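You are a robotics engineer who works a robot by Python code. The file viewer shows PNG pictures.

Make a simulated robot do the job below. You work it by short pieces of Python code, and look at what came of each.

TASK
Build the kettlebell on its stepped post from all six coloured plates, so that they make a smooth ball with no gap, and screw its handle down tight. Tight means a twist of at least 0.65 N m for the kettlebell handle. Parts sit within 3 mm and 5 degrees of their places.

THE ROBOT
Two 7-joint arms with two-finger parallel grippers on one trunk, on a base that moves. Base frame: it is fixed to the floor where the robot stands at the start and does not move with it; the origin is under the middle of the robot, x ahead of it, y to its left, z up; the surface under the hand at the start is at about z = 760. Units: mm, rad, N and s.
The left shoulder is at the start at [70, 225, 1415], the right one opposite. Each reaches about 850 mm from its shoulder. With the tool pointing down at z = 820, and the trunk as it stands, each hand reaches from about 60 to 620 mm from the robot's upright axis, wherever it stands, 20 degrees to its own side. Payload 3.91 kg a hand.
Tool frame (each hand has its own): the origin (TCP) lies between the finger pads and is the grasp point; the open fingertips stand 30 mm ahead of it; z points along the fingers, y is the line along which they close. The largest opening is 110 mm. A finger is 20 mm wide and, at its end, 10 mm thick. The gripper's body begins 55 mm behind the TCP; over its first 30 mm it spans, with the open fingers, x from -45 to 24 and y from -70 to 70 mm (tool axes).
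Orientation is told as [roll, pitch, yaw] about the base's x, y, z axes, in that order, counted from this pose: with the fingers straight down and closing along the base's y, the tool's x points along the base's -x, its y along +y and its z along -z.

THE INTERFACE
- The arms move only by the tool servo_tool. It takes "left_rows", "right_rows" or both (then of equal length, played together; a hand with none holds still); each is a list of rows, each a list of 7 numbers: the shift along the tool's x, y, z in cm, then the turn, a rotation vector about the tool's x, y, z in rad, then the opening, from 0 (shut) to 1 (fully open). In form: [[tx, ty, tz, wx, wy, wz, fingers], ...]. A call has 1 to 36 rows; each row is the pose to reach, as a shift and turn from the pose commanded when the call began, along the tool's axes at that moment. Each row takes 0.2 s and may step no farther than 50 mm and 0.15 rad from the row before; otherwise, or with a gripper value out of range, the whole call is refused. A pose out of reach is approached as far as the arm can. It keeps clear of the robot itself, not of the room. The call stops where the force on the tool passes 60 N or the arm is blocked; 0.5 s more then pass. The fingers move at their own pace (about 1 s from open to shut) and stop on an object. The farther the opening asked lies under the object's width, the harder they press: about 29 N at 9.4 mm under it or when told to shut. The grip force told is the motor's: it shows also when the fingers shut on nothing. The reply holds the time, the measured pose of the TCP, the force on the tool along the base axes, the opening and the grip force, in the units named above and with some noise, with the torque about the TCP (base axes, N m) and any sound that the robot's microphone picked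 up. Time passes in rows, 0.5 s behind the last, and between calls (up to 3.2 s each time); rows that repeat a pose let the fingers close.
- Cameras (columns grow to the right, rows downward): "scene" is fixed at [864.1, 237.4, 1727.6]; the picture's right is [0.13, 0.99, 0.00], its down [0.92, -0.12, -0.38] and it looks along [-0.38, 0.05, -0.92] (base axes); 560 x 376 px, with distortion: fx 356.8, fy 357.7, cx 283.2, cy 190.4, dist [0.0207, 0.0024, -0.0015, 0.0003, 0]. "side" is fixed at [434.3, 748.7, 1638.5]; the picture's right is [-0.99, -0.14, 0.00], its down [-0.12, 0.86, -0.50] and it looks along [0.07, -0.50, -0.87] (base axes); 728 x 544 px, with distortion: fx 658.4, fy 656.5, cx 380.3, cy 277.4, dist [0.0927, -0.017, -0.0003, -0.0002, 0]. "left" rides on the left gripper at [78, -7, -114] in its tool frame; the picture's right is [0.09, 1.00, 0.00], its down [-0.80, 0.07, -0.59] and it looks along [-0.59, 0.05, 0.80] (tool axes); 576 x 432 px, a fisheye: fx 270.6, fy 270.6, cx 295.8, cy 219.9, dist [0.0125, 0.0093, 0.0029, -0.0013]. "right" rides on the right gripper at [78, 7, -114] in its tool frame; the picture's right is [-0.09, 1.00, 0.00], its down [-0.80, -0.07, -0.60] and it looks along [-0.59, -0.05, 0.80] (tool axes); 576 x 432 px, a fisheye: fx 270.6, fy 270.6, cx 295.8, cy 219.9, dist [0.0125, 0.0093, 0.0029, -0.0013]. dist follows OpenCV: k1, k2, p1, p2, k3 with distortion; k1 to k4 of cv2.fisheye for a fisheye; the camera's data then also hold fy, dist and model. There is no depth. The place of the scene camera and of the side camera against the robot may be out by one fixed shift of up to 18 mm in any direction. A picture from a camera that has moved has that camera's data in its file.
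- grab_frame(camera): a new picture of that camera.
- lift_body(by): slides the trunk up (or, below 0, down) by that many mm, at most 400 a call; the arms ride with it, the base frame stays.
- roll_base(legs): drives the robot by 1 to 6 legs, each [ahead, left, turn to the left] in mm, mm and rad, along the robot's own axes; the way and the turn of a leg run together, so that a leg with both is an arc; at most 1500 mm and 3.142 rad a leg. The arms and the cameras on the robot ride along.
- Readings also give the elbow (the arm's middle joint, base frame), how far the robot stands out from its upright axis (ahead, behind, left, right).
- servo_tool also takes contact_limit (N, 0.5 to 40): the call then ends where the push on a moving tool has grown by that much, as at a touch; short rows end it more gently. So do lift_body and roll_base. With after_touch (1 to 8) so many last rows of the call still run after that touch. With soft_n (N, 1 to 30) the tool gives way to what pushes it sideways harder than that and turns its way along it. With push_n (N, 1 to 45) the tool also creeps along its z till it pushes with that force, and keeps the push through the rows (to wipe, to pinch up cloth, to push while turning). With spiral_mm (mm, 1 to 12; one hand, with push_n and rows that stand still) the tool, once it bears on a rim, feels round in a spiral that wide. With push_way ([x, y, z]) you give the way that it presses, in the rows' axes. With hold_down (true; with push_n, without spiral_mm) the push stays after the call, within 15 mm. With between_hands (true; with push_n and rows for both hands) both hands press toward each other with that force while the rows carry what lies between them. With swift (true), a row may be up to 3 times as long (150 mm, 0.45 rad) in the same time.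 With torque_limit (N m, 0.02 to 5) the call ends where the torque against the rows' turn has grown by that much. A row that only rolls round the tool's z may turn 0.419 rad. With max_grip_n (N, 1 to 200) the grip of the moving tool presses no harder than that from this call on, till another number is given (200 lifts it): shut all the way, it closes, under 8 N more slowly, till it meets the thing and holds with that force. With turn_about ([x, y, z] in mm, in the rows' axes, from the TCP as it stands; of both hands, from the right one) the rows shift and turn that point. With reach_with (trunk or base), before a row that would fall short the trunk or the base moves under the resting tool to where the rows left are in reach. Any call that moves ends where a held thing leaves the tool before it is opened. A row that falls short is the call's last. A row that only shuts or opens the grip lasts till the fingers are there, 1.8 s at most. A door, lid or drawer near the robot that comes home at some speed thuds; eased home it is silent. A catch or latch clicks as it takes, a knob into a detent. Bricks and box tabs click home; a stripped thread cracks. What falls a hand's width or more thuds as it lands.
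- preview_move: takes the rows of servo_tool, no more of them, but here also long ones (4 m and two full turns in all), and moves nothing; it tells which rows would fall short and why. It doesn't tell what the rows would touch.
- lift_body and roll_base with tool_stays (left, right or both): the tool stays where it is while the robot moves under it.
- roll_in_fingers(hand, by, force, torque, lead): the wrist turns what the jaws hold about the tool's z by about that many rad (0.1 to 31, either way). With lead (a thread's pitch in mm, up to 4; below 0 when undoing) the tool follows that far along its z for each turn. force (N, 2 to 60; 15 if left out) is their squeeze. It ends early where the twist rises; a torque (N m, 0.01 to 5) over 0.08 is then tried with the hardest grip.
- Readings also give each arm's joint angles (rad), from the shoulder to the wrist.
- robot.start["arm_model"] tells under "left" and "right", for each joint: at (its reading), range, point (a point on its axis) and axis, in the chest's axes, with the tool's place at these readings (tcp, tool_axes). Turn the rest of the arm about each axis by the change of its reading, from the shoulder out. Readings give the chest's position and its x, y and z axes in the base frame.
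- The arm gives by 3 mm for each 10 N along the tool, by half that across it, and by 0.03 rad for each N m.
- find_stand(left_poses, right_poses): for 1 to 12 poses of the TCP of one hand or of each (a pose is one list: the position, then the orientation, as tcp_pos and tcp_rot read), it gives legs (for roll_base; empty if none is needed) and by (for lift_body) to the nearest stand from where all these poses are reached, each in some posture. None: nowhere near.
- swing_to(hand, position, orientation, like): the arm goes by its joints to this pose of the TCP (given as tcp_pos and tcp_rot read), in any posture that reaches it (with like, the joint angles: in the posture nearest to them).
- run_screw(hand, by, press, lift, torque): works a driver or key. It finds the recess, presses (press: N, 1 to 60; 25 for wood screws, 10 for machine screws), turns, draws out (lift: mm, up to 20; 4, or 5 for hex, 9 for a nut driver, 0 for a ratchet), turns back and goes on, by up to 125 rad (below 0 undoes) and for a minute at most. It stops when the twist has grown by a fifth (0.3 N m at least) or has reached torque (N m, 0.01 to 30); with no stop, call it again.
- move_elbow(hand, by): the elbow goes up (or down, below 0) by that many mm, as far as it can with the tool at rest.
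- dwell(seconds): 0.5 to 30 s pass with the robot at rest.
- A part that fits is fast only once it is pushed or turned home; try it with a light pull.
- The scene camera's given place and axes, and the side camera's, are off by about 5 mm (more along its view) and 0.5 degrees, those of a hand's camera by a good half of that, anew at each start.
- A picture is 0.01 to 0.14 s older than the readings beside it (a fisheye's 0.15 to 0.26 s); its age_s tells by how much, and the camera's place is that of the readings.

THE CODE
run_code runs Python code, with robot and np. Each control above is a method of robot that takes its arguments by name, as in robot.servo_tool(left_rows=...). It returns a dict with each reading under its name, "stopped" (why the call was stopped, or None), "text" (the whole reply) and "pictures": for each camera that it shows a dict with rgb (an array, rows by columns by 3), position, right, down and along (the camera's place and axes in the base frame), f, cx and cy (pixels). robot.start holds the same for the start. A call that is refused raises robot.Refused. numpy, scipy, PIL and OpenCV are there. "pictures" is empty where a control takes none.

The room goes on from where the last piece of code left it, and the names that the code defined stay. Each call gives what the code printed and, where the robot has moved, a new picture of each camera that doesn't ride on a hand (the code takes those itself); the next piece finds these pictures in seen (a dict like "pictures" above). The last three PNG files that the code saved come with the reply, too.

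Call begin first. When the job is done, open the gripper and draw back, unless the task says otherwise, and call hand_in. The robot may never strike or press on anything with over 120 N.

Request:
begin()

```text
The code runs in /workdir/runs/start0.
time: 0.0
left_tcp_pos: [419.2, 483.1, 1057.7]
left_tcp_rot: [-0.003, 0.002, 0.0]
left_force: [0.6, -0.6, 0.4]
left_wrist_torque: [0.03, -0.03, -0.02]
left_finger_gap: 109.9
left_gripper_force: 0.1
left_joint angles: [0.684, 1.333, -0.806, 1.541, -1.457, -0.182, 1.693]
left_elbow: [133.6, 510.6, 1360.5]
right_tcp_pos: [444.5, 26.7, 1039.0]
right_tcp_rot: [-0.001, 0.002, 0.0]
right_force: [1.2, -0.4, -0.9]
right_wrist_torque: [0.0, 0.0, 0.02]
right_finger_gap: 110.0
right_gripper_force: 0.1
right_joint angles: [0.248, -0.122, -0.634, 1.635, 0.152, -1.908, 0.497]
right_elbow: [158.0, -176.1, 1133.2]
trunk travel left (down, up): [-910.0, 30.0]
robot x, y, heading: [-0.6, -1.2, -0.006]
stands out: [493.0, 265.0, 579.0, 283.0]
chest position: [4.0, 4.1, 1414.7]
chest axes: [[1.0, 0.0, -0.0033], [0.0, 1.0, -0.0024], [0.0033, 0.0024, 1.0]]
at 0 s; pictures: scene, side
```

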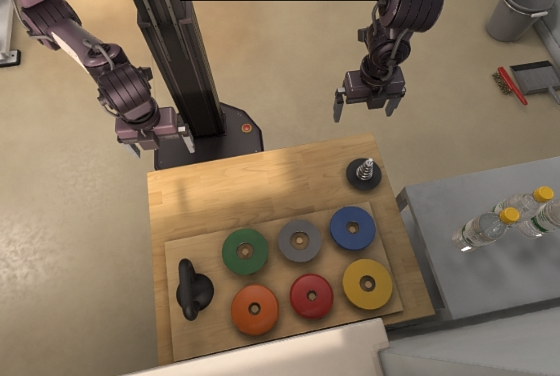

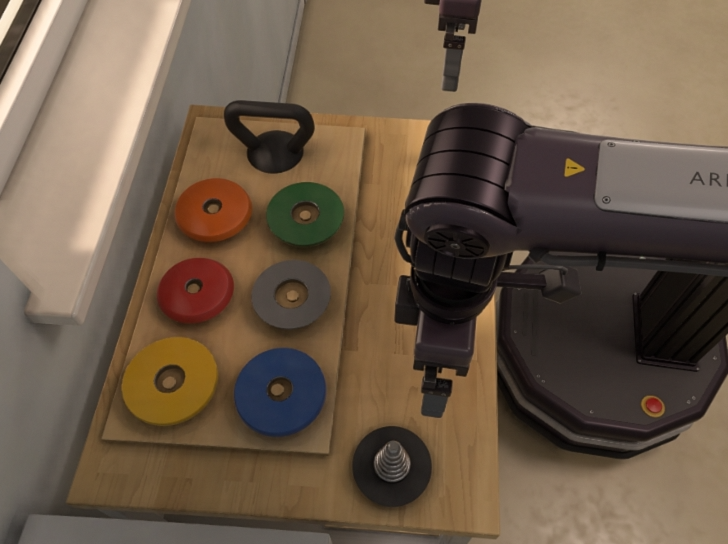

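```python
import cv2, os
from PIL import Image
print(robot.start.keys())
for k,v in robot.start.items():
    if k not in ('pictures','text'): print(k, v)
for c,p in robot.start['pictures'].items():
    print(c,{k:v for k,v in p.items() if k!='rgb'})
def save(rgb,name,s=2,box=None):
    im=Image.fromarray(np.asarray(rgb).astype(np.uint8))
    if box: im=im.crop(box)
    im=im.resize((int(im.width*s),int(im.height*s)),Image.LANCZOS); im.save(name)
r=robot.grab_frame(camera='left'); L0=r['pictures']['left']; print({k:v for k,v in L0.items() if k!='rgb'})
r=robot.grab_frame(camera='right'); R0=r['pictures']['right']
save(L0['rgb'],'l.png'); save(R0['rgb'],'r.png')
save(robot.start['pictures']['side']['rgb'],'side.png',3,(60,80,520,544))
```

```text
dict_keys(['stopped', 'text', 'time', 'left_tcp_pos', 'left_tcp_rot', 'left_force', 'left_wrist_torque', 'left_finger_gap', 'left_gripper_force', 'left_joint angles', 'left_elbow', 'right_tcp_pos', 'right_tcp_rot', 'right_force', 'right_wrist_torque', 'right_finger_gap', 'right_gripper_force', 'right_joint angles', 'right_elbow', 'trunk travel left (down, up)', 'robot x, y, heading', 'stands out', 'chest position', 'chest axes', 'pictures', 'arm_model'])
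stopped None
time 0.0
left_tcp_pos [419.2, 483.1, 1057.7]
left_tcp_rot [-0.003, 0.002, 0.0]
left_force [0.6, -0.6, 0.4]
left_wrist_torque [0.03, -0.03, -0.02]
left_finger_gap 109.9
left_gripper_force 0.1
left_joint angles [0.684, 1.333, -0.806, 1.541, -1.457, -0.182, 1.693]
left_elbow [133.6, 510.6, 1360.5]
right_tcp_pos [444.5, 26.7, 1039.0]
right_tcp_rot [-0.001, 0.002, 0.0]
right_force [1.2, -0.4, -0.9]
right_wrist_torque [0.0, 0.0, 0.02]
right_finger_gap 110.0
right_gripper_force 0.1
right_joint angles [0.248, -0.122, -0.634, 1.635, 0.152, -1.908, 0.497]
right_elbow [158.0, -176.1, 1133.2]
trunk travel left (down, up) [-910.0, 30.0]
robot x, y, heading [-0.6, -1.2, -0.006]
stands out [493.0, 265.0, 579.0, 283.0]
chest position [4.0, 4.1, 1414.7]
chest axes [[1.0, 0.0, -0.0033], [0.0, 1.0, -0.0024], [0.0033, 0.0024, 1.0]]
arm_model {'left': {'at': [0.68504, 1.3343, -0.80599, 1.54165, -1.45648, -0.18082, 1.69227], 'range': [[-1.15192, 2.96706], [-0.40143, 2.56563], [-2.56563, 2.56563], [0.03491, 2.51327], [-1.46608, 1.46608], [-2.00713, 2.00713], [-3.00197, 3.00197]], 'point': [[65.4, 151.6, 0.8], [65.4, 221.6, 1.0], [78.8, 309.1, -15.1], [129.6, 510.0, -54.7], [412.5, 489.5, -88.9], [411.3, 476.3, -162.7], [411.6, 476.5, -217.7]], 'axis': [[0.0, -1.0, -0.0024], [0.7723, -0.0015, 0.6352], [-0.1489, -0.9726, 0.1787], [-0.1298, -0.1599, -0.9786], [-0.1203, -0.9771, 0.1756], [-0.9926, 0.1213, -0.0048], [-0.0052, -0.0037, 1.0]], 'slides': [False, False, False, False, False, False, False], 'tcp': [412.3, 477.0, -352.7], 'tool_axes': [[-1.0, 0.0002, -0.0052], [0.0002, 1.0, 0.0037], [0.0052, 0.0037, -1.0]]}, 'right': {'at': [0.24731, -0.12147, -0.63303, 1.63555, 0.15149, -1.90695, 0.49829], 'range': [[-1.15192, 2.96706], [-0.40143, 2.56563], [-2.56563, 2.56563], [0.03491, 2.51327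], [-1.46608, 1.46608], [-2.00713, 2.00713], [-3.00197, 3.00197]], 'point': [[65.4, -158.4, 0.0], [65.4, -228.4, -0.1], [87.5, -217.3, -86.7], [154.5, -179.6, -283.1], [372.9, -11.8, -207.2], [435.0, 21.9, -182.0], [435.3, 22.1, -237.0]], 'axis': [[0.0, -1.0, -0.0024], [-0.9687, 0.0006, -0.2481], [0.2462, 0.1236, -0.9613], [0.5974, -0.8004, 0.0501], [0.295, 0.1612, -0.9418], [0.4781, -0.8783, -0.0006], [0.0056, 0.0037, -1.0]], 'slides': [False, False, False, False, False, False, False], 'tcp': [436.0, 22.6, -372.0], 'tool_axes': [[-1.0, -0.0002, -0.0056], [-0.0002, 1.0, 0.0037], [0.0056, 0.0037, -1.0]]}}
scene {'position': array([ 864.1,  237.4, 1727.6]), 'right': array([0.1267, 0.9919, 0.    ]), 'down': array([ 0.916 , -0.117 , -0.3838]), 'along': array([-0.3807,  0.0486, -0.9234]), 'f': 356.8, 'cx': 283.2, 'cy': 190.4, 'fy': 357.7, 'dist': array([ 0.0207,  0.0024, -0.0015,  0.0003,  0.    ]), 'model': 'radial', 'age_s': 0.075}
right {'position': array([ 365.5,   34.8, 1154.1]), 'right': array([ 0.0877,  0.9961, -0.0017]), 'down': array([ 0.8017, -0.0696,  0.5936]), 'along': array([ 0.5912, -0.0534, -0.8048]), 'f': 270.6, 'cx': 295.8, 'cy': 219.9, 'fy': 270.6, 'dist': array([ 0.0125,  0.0093,  0.0029, -0.0013]), 'model': 'fisheye', 'age_s': 0.227}
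left {'position': array([ 341.8,  476.6, 1169.5]), 'right': array([-8.800e-02,  9.961e-01, -5.000e-04]), 'down': array([0.8018, 0.0711, 0.5934]), 'along': array([ 0.5911,  0.0518, -0.8049]), 'f': 270.6, 'cx': 295.8, 'cy': 219.9, 'fy': 270.6, 'dist': array([ 0.0125,  0.0093,  0.0029, -0.0013]), 'model': 'fisheye', 'age_s': 0.217}
side {'position': array([ 434.3,  748.7, 1638.5]), 'right': array([-0.9905, -0.1372,  0.    ]), 'down': array([-0.1187,  0.8569, -0.5017]), 'along': array([ 0.0688, -0.4969, -0.8651]), 'f': 658.4, 'cx': 380.3, 'cy': 277.4, 'fy': 656.5, 'dist': array([ 0.0927, -0.017 , -0.0003, -0.0002,  0.    ]), 'model': 'radial', 'age_s': 0.076}
{'position': array([ 341.8,  476.6, 1169.5]), 'right': array([-8.800e-02,  9.961e-01, -5.000e-04]), 'down': array([0.8018, 0.0711, 0.5934]), 'along': array([ 0.5911,  0.0518, -0.8049]), 'f': 270.6, 'cx': 295.8, 'cy': 219.9, 'fy': 270.6, 'dist': array([ 0.0125,  0.0093,  0.0029, -0.0013]), 'model': 'fisheye', 'age_s': 0.217}
at 0 s; pictures: l.png, r.png, side.png
```

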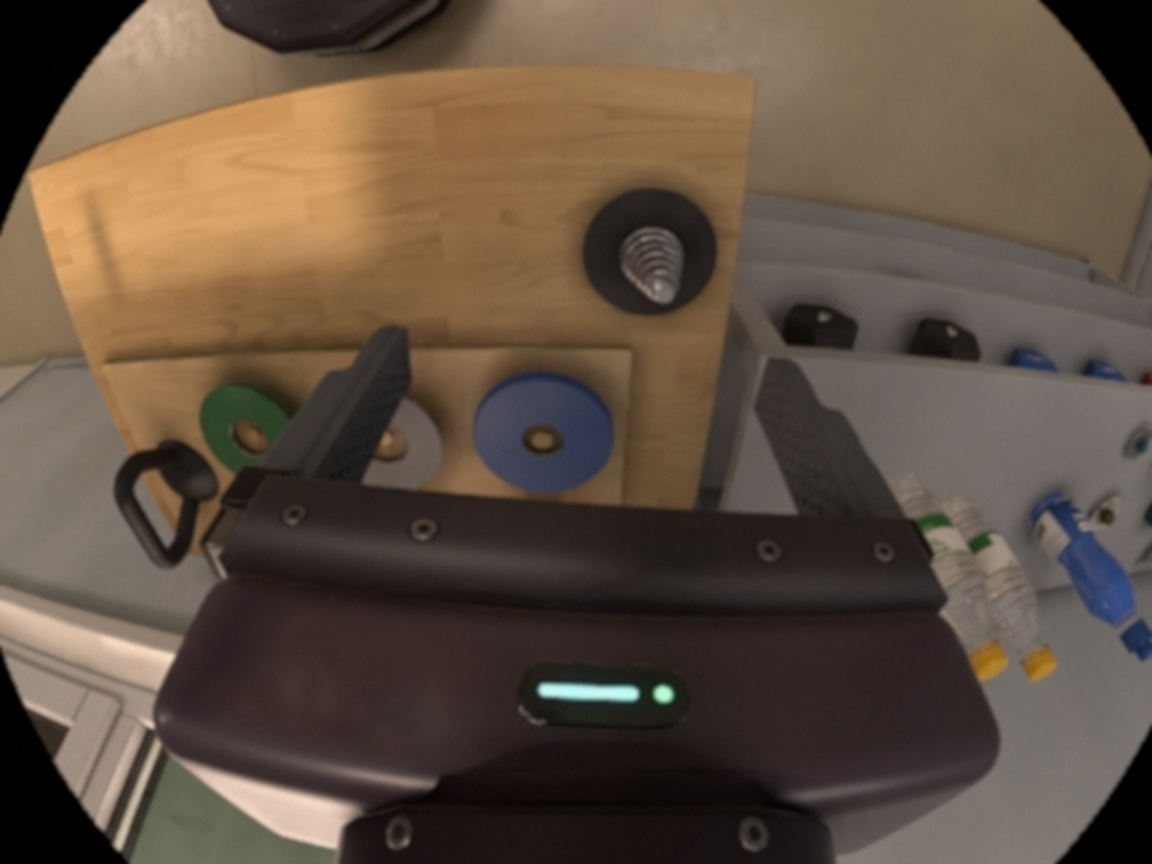

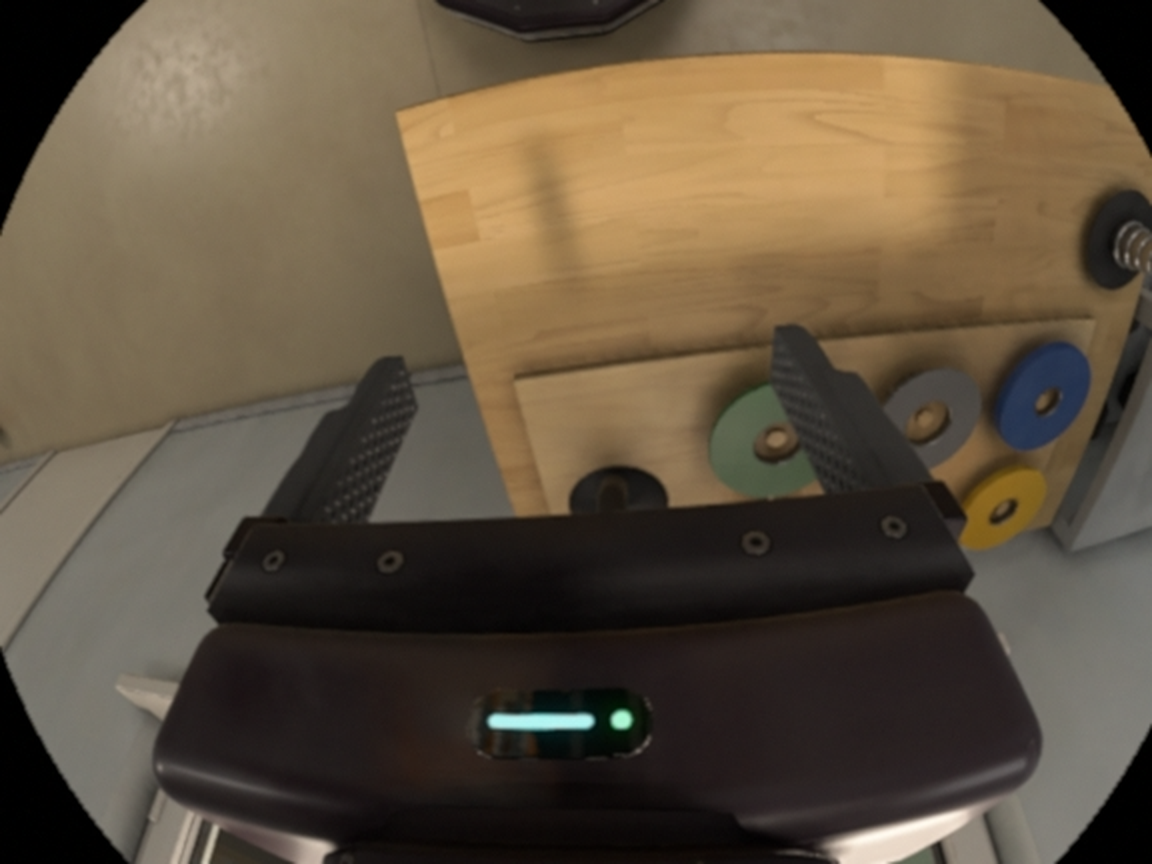

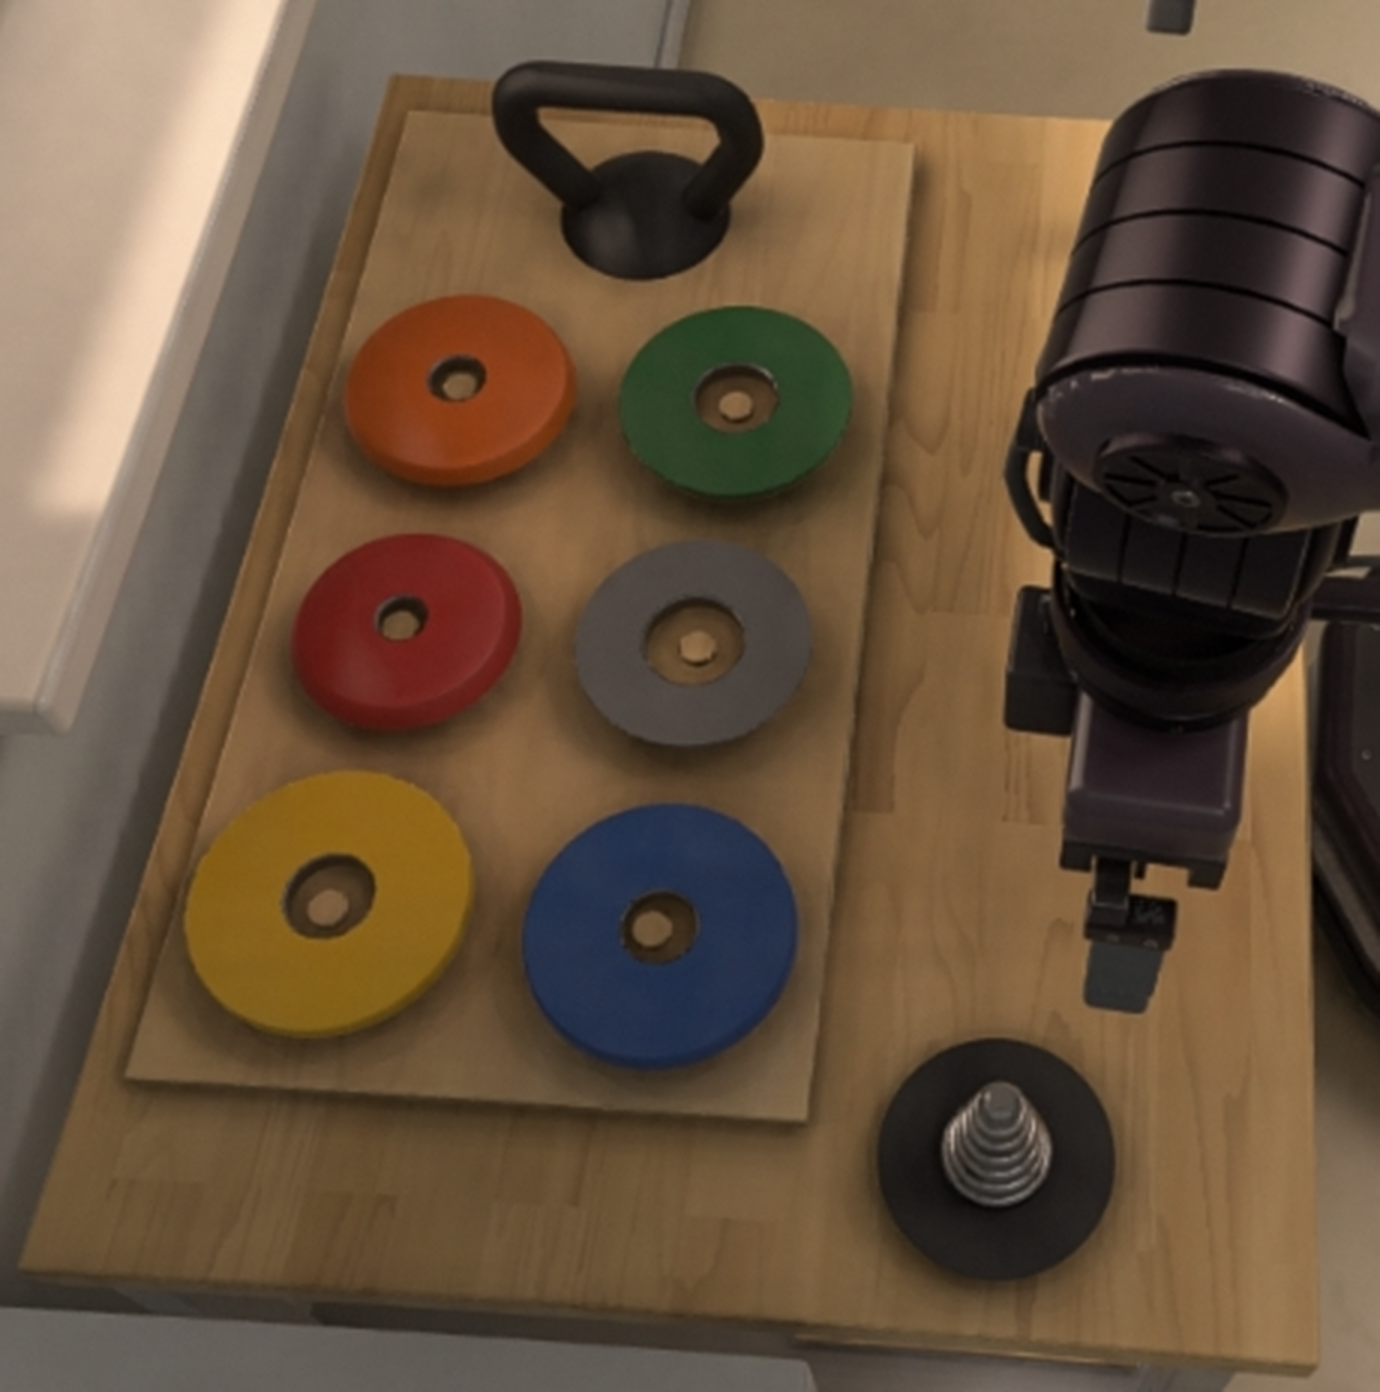

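```python
from scipy.spatial.transform import Rotation as Rot
from scipy.optimize import least_squares
def Kof(p): return np.array([[p['f'],0,p['cx']],[0,p.get('fy',p['f']),p['cy']],[0,0,1.]])
def Rof(p): return np.array([p['right'],p['down'],p['along']],float)
def ray(p,uv):
    uv=np.array(uv,float).reshape(-1,1,2)
    if p['model']=='fisheye':
        xy=(uv.reshape(-1,2)-[p['cx'],p['cy']])/[p['f'],p['fy']]
        td=np.linalg.norm(xy,axis=1); t=td.copy(); k=p['dist']
        for _ in range(20): t=td/(1+k[0]*t**2+k[1]*t**4+k[2]*t**6+k[3]*t**8)
        d=np.c_[xy/np.maximum(td,1e-9)[:,None]*np.sin(t)[:,None],np.cos(t)]
    else:
        xy=cv2.undistortPoints(uv,Kof(p),np.array(p['dist'],float)).reshape(-1,2)
        d=np.c_[xy,np.ones(len(xy))]; d/=np.linalg.norm(d,axis=1)[:,None]
    return d@Rof(p)
def proj(p,X):
    X=np.array(X,float).reshape(-1,3); c=(X-p['position'])@Rof(p).T; k=p['dist']
    if p['model']=='fisheye':
        r=np.hypot(c[:,0],c[:,1]); t=np.arctan2(r,c[:,2]); td=t*(1+k[0]*t**2+k[1]*t**4+k[2]*t**6+k[3]*t**8)
        xy=c[:,:2]/np.maximum(r,1e-9)[:,None]*td[:,None]
    else:
        x=c[:,0]/c[:,2]; y=c[:,1]/c[:,2]; r2=x*x+y*y; f=1+k[0]*r2+k[1]*r2**2+k[4]*r2**3
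        xy=np.c_[x*f+2*k[2]*x*y+k[3]*(r2+2*x*x), y*f+k[2]*(r2+2*y*y)+2*k[3]*x*y]
    return xy*[p['f'],p['fy']]+[p['cx'],p['cy']]
def onz(p,uv,z):
    d=ray(p,uv); t=(z-p['position'][2])/d[:,2]; return p['position']+d*t[:,None]
def tri(obs):
    A=np.zeros((3,3)); b=np.zeros(3)
    for p,uv in obs:
        d=ray(p,uv)[0]; M=np.eye(3)-np.outer(d,d); A+=M; b+=M@p['position']
    X=np.linalg.solve(A,b)
    return X,[np.round(proj(p,X)[0]-uv,1) for p,uv in obs]
np.set_printoptions(precision=2,suppress=True,linewidth=160)
S0=robot.start['pictures']['side']; C0=robot.start['pictures']['scene']
def sd(u,v): return (60+(u+.5)/3-.5,80+(v+.5)/3-.5)
def h2(u,v): return ((u+.5)/2-.5,(v+.5)/2-.5)
print('blue peg',tri([(S0,sd(652,928)),(L0,h2(541,439)),(R0,h2(1047,402))]))
print('green peg',tri([(S0,sd(736,404)),(L0,h2(252,437)),(R0,h2(776,438))]))
print('post top',tri([(S0,sd(1001,1101)),(L0,h2(664,290))]))
print('table corner',tri([(S0,sd(1316,1366)),(L0,h2(755,79))]))
print('table corner2',tri([(R0,h2(397,113)),(L0,h2(29,173)),(C0,(148,173))]))
print('board corner',tri([(S0,sd(808,1118)),(L0,h2(631,349)),(R0,h2(1093,319))]))
print('board corner2',tri([(S0,sd(914,142)),(L0,h2(104,363)),(R0,h2(515,378))]))
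for n,a,b,c,d in [('orange',(345,400),(577,385),(428,378),(487,378)),('green',(619,402),(853,398),(694,398),(779,398)),('red',(292,640),(522,620),(374,618),(429,618)),('gray',(574,650),(812,635),(641,640),(746,640)),('yellow',(184,915),(475,890),(282,896),(377,896)),('blue',(523,940),(798,925),(620,927),(699,927)),('base',(877,1160),(1115,1160),(942,1150),(1051,1150))]:
    P=onz(S0,[sd(*a),sd(*b),sd(*c),sd(*d)],790)
    print(n,(P[0]+P[1])/2,np.linalg.norm(P[0]-P[1]),np.linalg.norm(P[2]-P[3]))
save(C0['rgb'],'scene.png',4,(130,120,450,376))
```

```text
blue peg (array([613.37, 457.77, 804.08]), [array([-0.2, -0.5]), array([0.3, 0.4]), array([-0.1, -0.6])])
green peg (array([637.34, 168.28, 797.24]), [array([-2.5, -0.4]), array([-1. , -1.4]), array([ 1. , -0.7])])
post top (array([450.05, 529.82, 864.23]), [array([-0.8, -0.7]), array([ 0.7, -0.8])])
table corner (array([310.85, 590.81, 760.  ]), [array([-2.1, -0.5]), array([ 0.5, -1.6])])
table corner2 (array([ 357.13, -105.91,  753.81]), [array([-0.4, -0.2]), array([-0.6, -0.2]), array([0.5, 0.5])])
board corner (array([535.97, 524.16, 774.03]), [array([-2.2, -0.1]), array([-0.7, -0.8]), array([ 0.6, -0.7])])
board corner2 (array([576.51, -46.98, 769.78]), [array([-2.2,  0.5]), array([-1.3, -0.4]), array([ 0.5, -1.4])])
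orange [778.04 176.57 790.  ] 119.30460126401222 30.65878383398188
green [635.29 161.09 790.  ] 122.44345964360285 44.55689925513851
red [766.61 319.01 790.  ] 109.59552836014846 26.534401490910273
gray [627.83 306.97 790.  ] 115.5678612073274 51.15780675357
yellow [761.21 460.28 790.  ] 127.41316463631567 42.18015519724853
blue [611.43 454.97 790.  ] 122.68639632975295 35.423729435305454
base [449.37 534.57 790.  ] 100.61297053311893 46.214544519211266
at 0 s; pictures: scene.png
```

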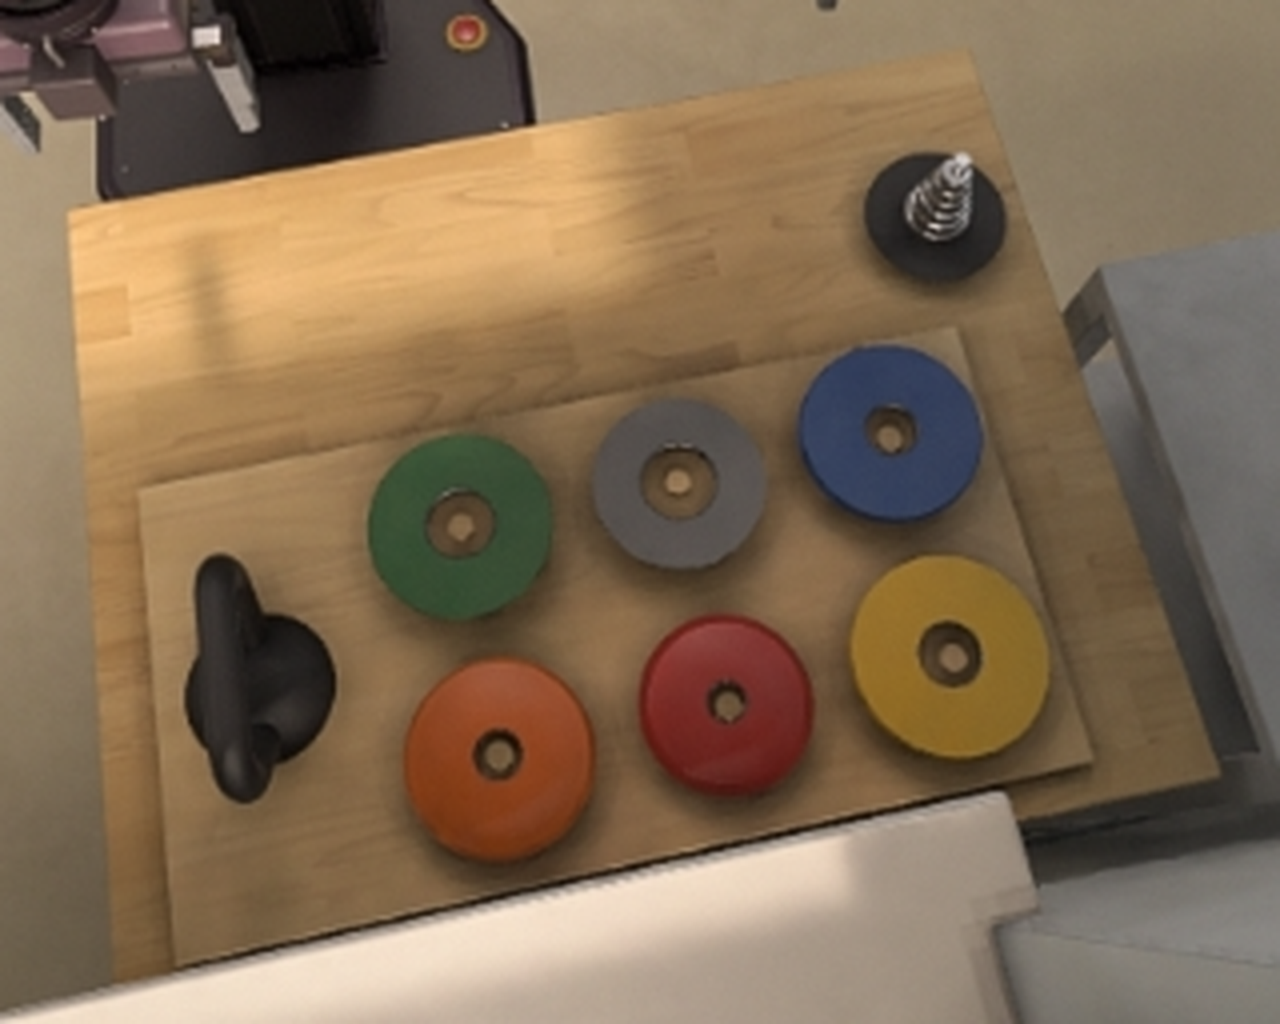

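```python
RT0=np.diag([-1.,1,-1])
def rpy2R(r): return Rot.from_euler('xyz',r).as_matrix()@RT0
def R2rpy(R): return Rot.from_matrix(R@RT0).as_euler('xyz')
st={'r':robot.start}
grip={'left':1.0,'right':1.0}
def upd(r):
    if 'left_tcp_pos' in r: st['r']=r
    return r
def pose(h): r=st['r']; return np.array(r[h+'_tcp_pos'],float),rpy2R(r[h+'_tcp_rot'])
def show(r=None,hands=('left','right')):
    r=r or st['r']
    print('t',r.get('time'),'stopped',r.get('stopped'))
    for h in hands:
        print(' ',h,r[h+'_tcp_pos'],r[h+'_tcp_rot'],'F',r[h+'_force'],'T',r[h+'_wrist_torque'],'gap',r[h+'_finger_gap'],'gf',r[h+'_gripper_force'],'q',r[h+'_joint angles'])
    for l in r['text'].split('\n'):
        if not l.startswith(('time','left_','right_','trunk travel','robot x','stands out','chest ')): print('  |',l)
def mkrows(h,p1,R1=None,g=None,step=30,astep=0.12,n=None,base=None):
    p0,R0_=base or pose(h)
    if R1 is None: R1=R0_
    if g is None: g=grip[h]
    d=R0_.T@(np.array(p1,float)-p0); w=Rot.from_matrix(R0_.T@R1).as_rotvec()
    if n is None: n=max(1,int(np.ceil(np.linalg.norm(d)/step)),int(np.ceil(np.linalg.norm(w)/astep)))
    return [[*map(float,d*i/n/10),*map(float,w*i/n),float(g)] for i in range(1,n+1)]
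def move(h,p1,R1=None,g=None,step=30,astep=0.12,hold=0,**kw):
    rows=mkrows(h,p1,R1,g,step,astep); rows+= [rows[-1]]*hold
    assert len(rows)<=36,len(rows)
    if g is not None: grip[h]=g
    return upd(robot.servo_tool(**{h+'_rows':rows},**kw))
def prev(h,p1,R1=None):
    r=robot.preview_move(**{h+'_rows':mkrows(h,p1,R1,step=45,astep=0.14)}); print(r['text']); return r
def grab(c):
    r=robot.grab_frame(camera=c); return r['pictures'][c]
print('sill',tri([(S0,sd(62,700)),(C0,(130+1003/4,120+792/4))]))
print('handle top',tri([(S0,sd(630,80)),(C0,(130+222/4,120+680/4))]))
r=move('left',[560,440,940],rpy2R([0,0,0])); show(r)
L1=grab('left'); save(L1['rgb'],'l.png',2.5)
r=move('right',[580,170,960],rpy2R([0,0,0])); show(r)
R1=grab('right'); save(R1['rgb'],'r.png',2.5)
```

```text
sill (array([843.44, 441.88, 927.44]), [array([-6.2,  2.4]), array([-2.8, -2.4])])
handle top (array([721.28,  16.34, 856.46]), [array([-4.5,  2.8]), array([-2.4, -2.7])])
t 2.8 stopped None
  left [557.8, 441.6, 941.3] [0.001, -0.003, 0.0] F [-0.3, -0.3, 0.5] T [-0.01, -0.01, 0.01] gap 109.9 gf 0.0 q [1.051, 0.7, -1.211, 0.618, -1.244, -0.229, 1.379]
  right [442.0, 28.4, 1039.9] [-0.001, 0.002, 0.0] F [-0.5, -0.5, 0.1] T [0.0, 0.01, -0.02] gap 110.0 gf 0.1 q [0.25, -0.122, -0.637, 1.639, 0.152, -1.913, 0.503]
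  | left joints allow a turn about the tool's z of: [5.061, -5.934]
t 4.0 stopped None
  left [558.2, 441.3, 941.1] [0.001, -0.002, 0.0] F [0.2, 0.2, -0.5] T [-0.03, -0.01, 0.02] gap 109.9 gf 0.2 q [1.051, 0.7, -1.211, 0.616, -1.244, -0.229, 1.377]
  right [443.7, 28.7, 1038.1] [-0.001, 0.002, 0.0] F [-0.1, 0.5, -0.2] T [0.0, 0.04, 0.0] gap 110.0 gf 0.0 q [0.253, -0.126, -0.635, 1.63, 0.152, -1.908, 0.501]
  | right hand out of reach, approached as far as the arm can: row 1 (row 1: the arm would meet the robot's body; short by 21.0 mm and 0.0 rad)
  | right joints allow a turn about the tool's z of: [2.967, 0.0]
at 4 s; pictures: scene, side, l.png, r.png
```

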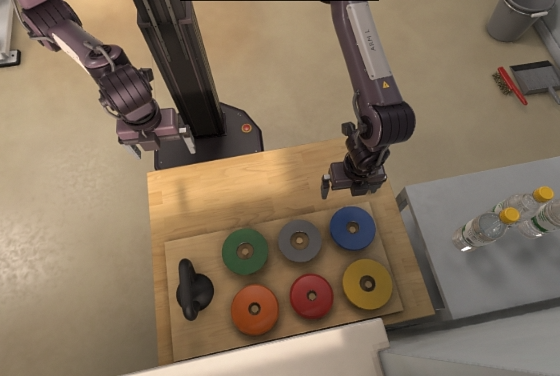

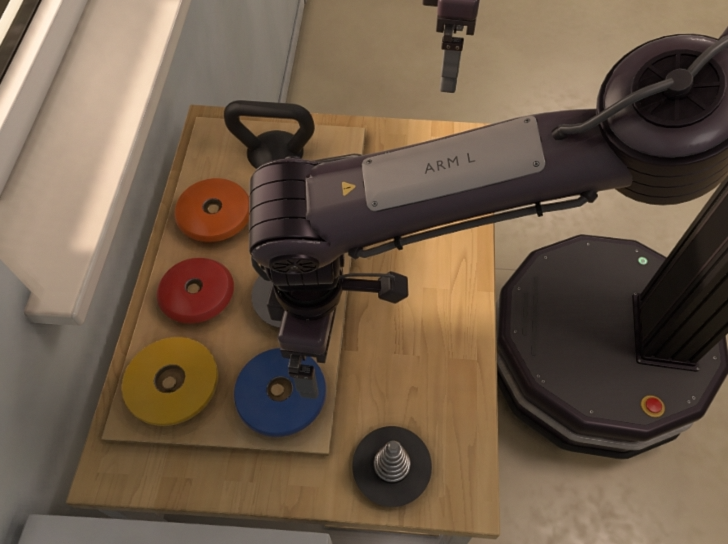

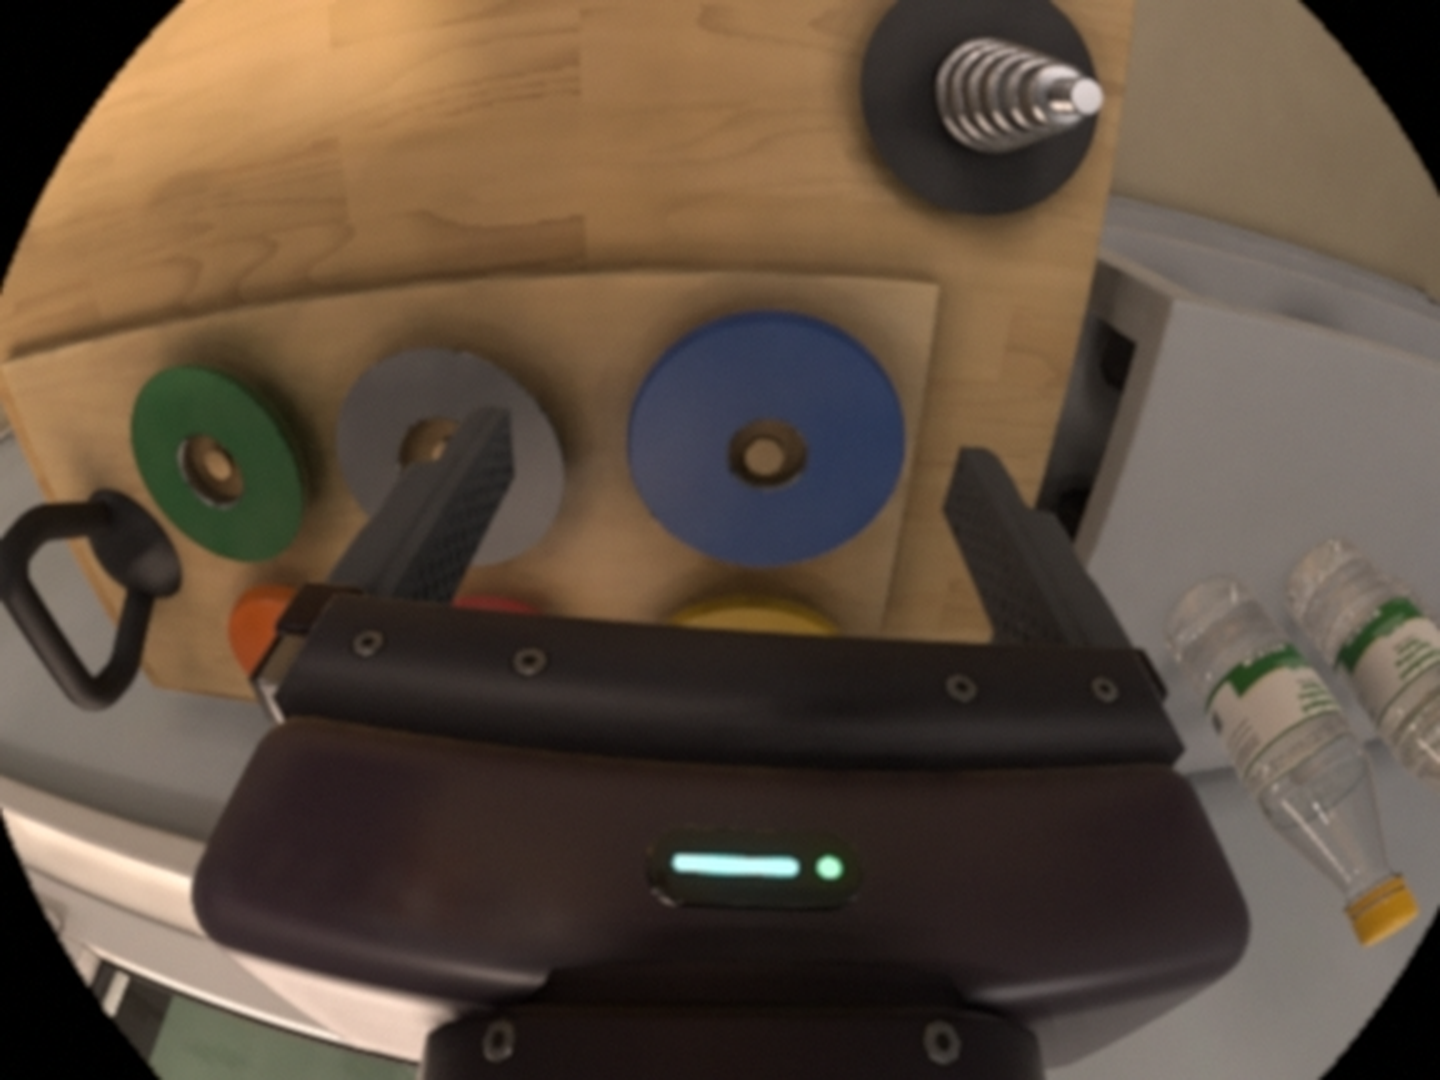

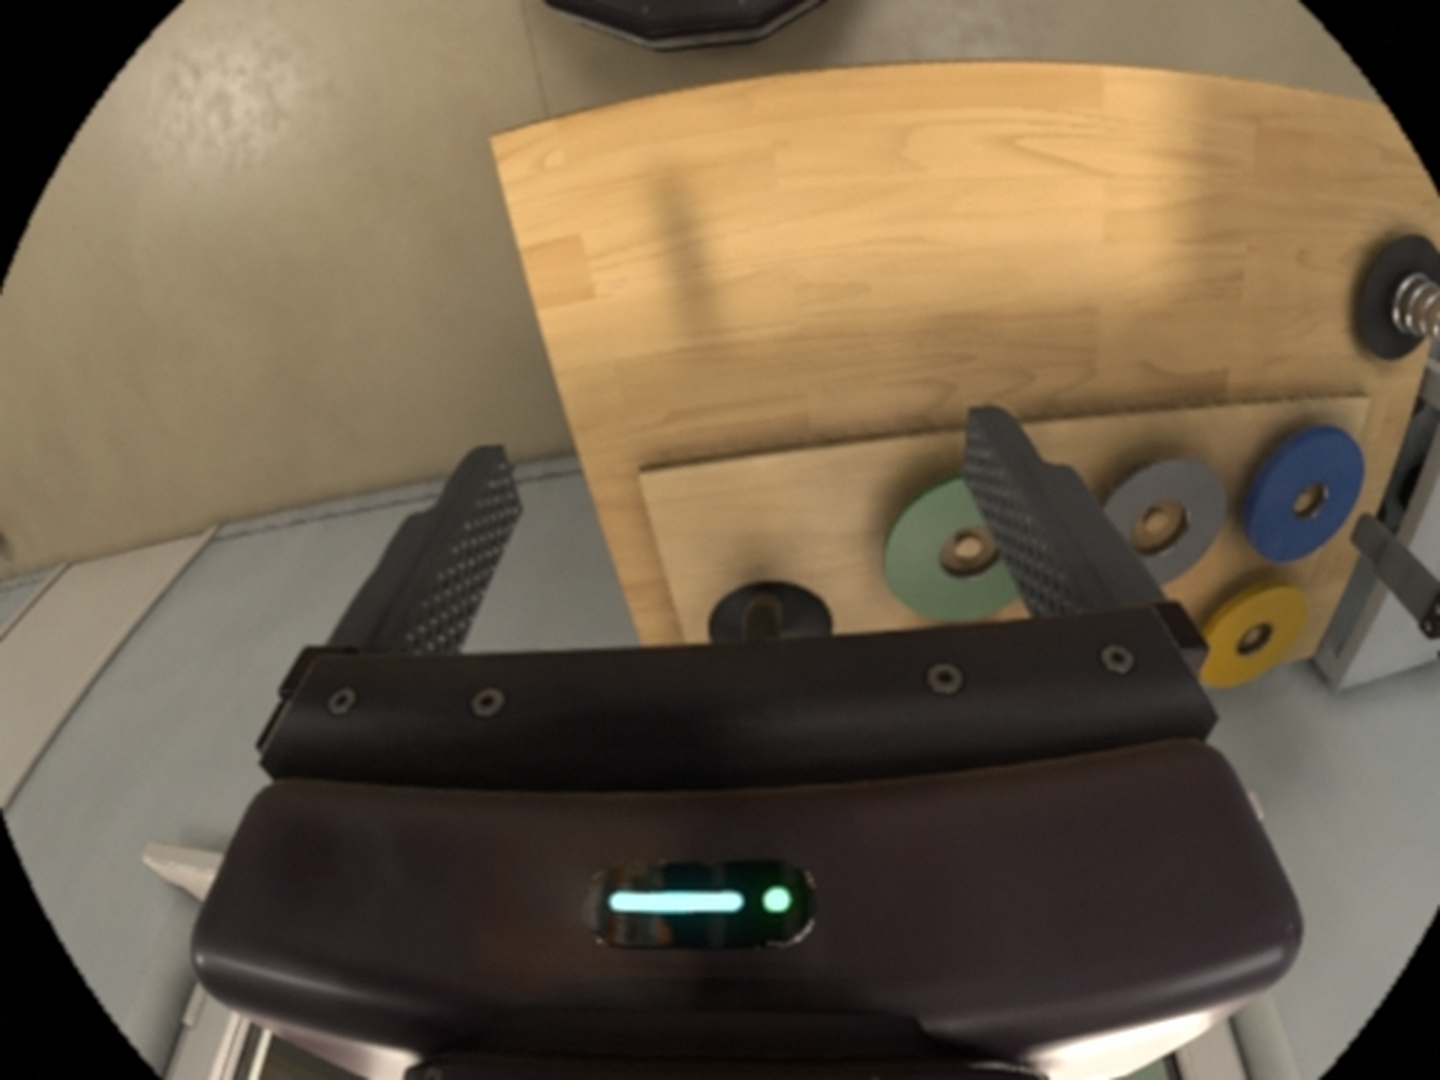

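```python
AM=robot.start['arm_model']
def fk(h,q,allp=False):
    m=AM[h]; T=np.eye(4); pts=[]
    for i in range(7):
        a=np.array(m['axis'][i],float); a/=np.linalg.norm(a); p=np.array(m['point'][i])
        pts.append((T[:3,:3]@p+T[:3,3],T[:3,:3]@a))
        Rm=Rot.from_rotvec(a*(q[i]-m['at'][i])).as_matrix(); Ti=np.eye(4); Ti[:3,:3]=Rm; Ti[:3,3]=p-Rm@p; T=T@Ti
    P=T[:3,:3]@np.array(m['tcp'])+T[:3,3]; R=T[:3,:3]@np.array(m['tool_axes']).T
    return (P,R,pts) if allp else (P,R)
def chest(r=None):
    r=r or st['r']; return np.array(r['chest position']),np.array(r['chest axes']).T
for h in ('left','right'):
    P,R=fk(h,st['r'][h+'_joint angles']); c,A=chest(); print(c+A@P,R2rpy(A@R),c)
def ik(h,P,R,q0,cpos=None,A=None,w=0.5):
    if cpos is None: cpos,A=chest()
    if A is None: A=np.eye(3)
    Pl=A.T@(np.array(P)-cpos); Rl=A.T@R; rg=np.array(AM[h]['range']); q0=np.clip(q0,rg[:,0]+.06,rg[:,1]-.06)
    def f(q):
        p,r=fk(h,q); return np.r_[p-Pl,300*Rot.from_matrix(r@Rl.T).as_rotvec(),w*(q-q0)]
    s=least_squares(f,q0,bounds=(rg[:,0]+.05,rg[:,1]-.05),max_nfev=60)
    return s.x,np.linalg.norm(s.fun[:6])
print(st['r']['text'])
prev('left',[560,380,880],rpy2R([0,-0.9,0]))
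prev('left',[580,380,860],rpy2R([0,-1.15,0]));
```

```text
[554.35 438.36 944.52] [ 0.   -0.01 -0.  ] [   5.7    2.3 1413.4]
[ 441.12   26.25 1040.82] [ 0. -0. -0.] [   5.7    2.3 1413.4]
time: 4.0
left_tcp_pos: [558.2, 441.3, 941.1]
left_tcp_rot: [0.001, -0.002, 0.0]
left_force: [0.2, 0.2, -0.5]
left_wrist_torque: [-0.03, -0.01, 0.02]
left_finger_gap: 109.9
left_gripper_force: 0.2
left_joint angles: [1.051, 0.7, -1.211, 0.616, -1.244, -0.229, 1.377]
left_elbow: [283.6, 404.0, 1299.1]
right_tcp_pos: [443.7, 28.7, 1038.1]
right_tcp_rot: [-0.001, 0.002, 0.0]
right_force: [-0.1, 0.5, -0.2]
right_wrist_torque: [0.0, 0.04, 0.0]
right_finger_gap: 110.0
right_gripper_force: 0.0
right_joint angles: [0.253, -0.126, -0.635, 1.63, 0.152, -1.908, 0.501]
right_elbow: [159.1, -175.3, 1131.8]
right hand out of reach, approached as far as the arm can: row 1 (row 1: the arm would meet the robot's body; short by 21.0 mm and 0.0 rad)
right joints allow a turn about the tool's z of: [2.967, 0.0]
trunk travel left (down, up): [-910.0, 30.0]
robot x, y, heading: [-0.6, -1.2, -0.006]
stands out: [603.0, 265.0, 511.0, 284.0]
chest position: [5.7, 2.3, 1413.4]
chest axes: [[1.0, 0.0, -0.0041], [0.0, 1.0, -0.002], [0.0041, 0.002, 1.0]]
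every row is in reach
every row is in reach
at 4 s; pictures: scene, side
```

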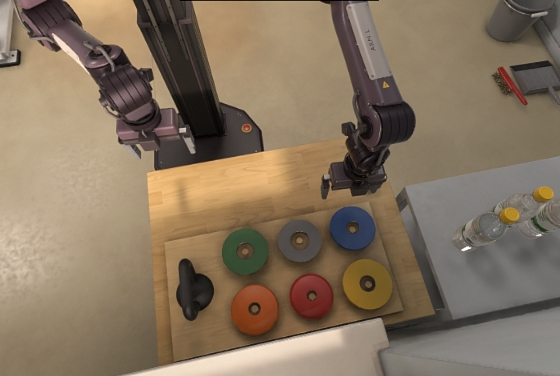

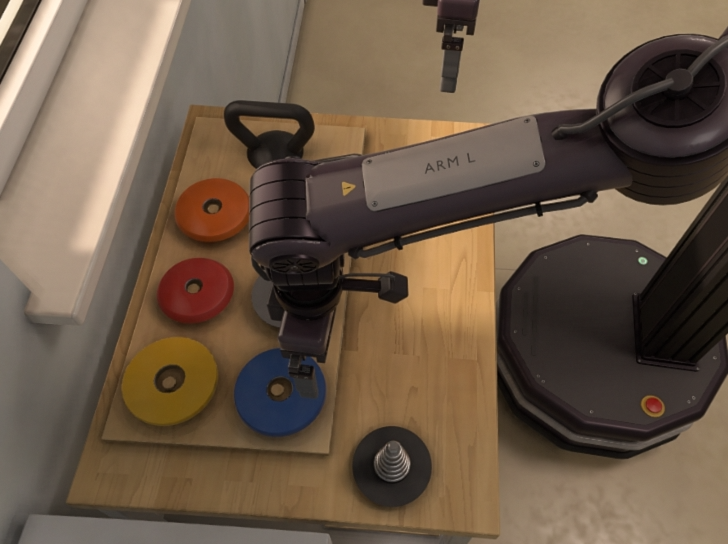

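```python
r=move('left',[570,380,900],rpy2R([0,-0.8,0])); show(r,['left'])
robot.dwell(seconds=0.5)
L2=grab('left'); save(L2['rgb'],'l.png',2.5); print(L2['position'])
r=move('left',[590,380,865],rpy2R([0,-1.12,0])); show(r,['left'])
robot.dwell(seconds=0.5)
L3=grab('left'); save(L3['rgb'],'l2.png',2.5); print(L3['position'])
```

```text
t 6.6 stopped None
  left [568.1, 377.6, 898.8] [-0.005, -0.8, 0.002] F [-1.0, -0.1, 0.4] T [-0.01, 0.0, 0.02] gap 109.9 gf 0.1 q [0.501, 0.986, -1.196, 1.328, -0.016, -0.309, 1.372]
  | left joints allow a turn about the tool's z of: [5.061, -3.491]
[432.8 370.9 921. ]
t 8.2 stopped None
  left [592.9, 377.9, 864.9] [0.007, -1.117, -0.007] F [0.6, -0.2, 0.7] T [-0.02, -0.01, 0.03] gap 109.9 gf 0.1 q [0.415, 0.73, -1.218, 0.946, 0.449, -0.052, 1.253]
  | left joints allow a turn about the tool's z of: [5.061, -5.411]
[456.4 370.6 844. ]
at 9 s; pictures: scene, side, l.png, l2.png
```

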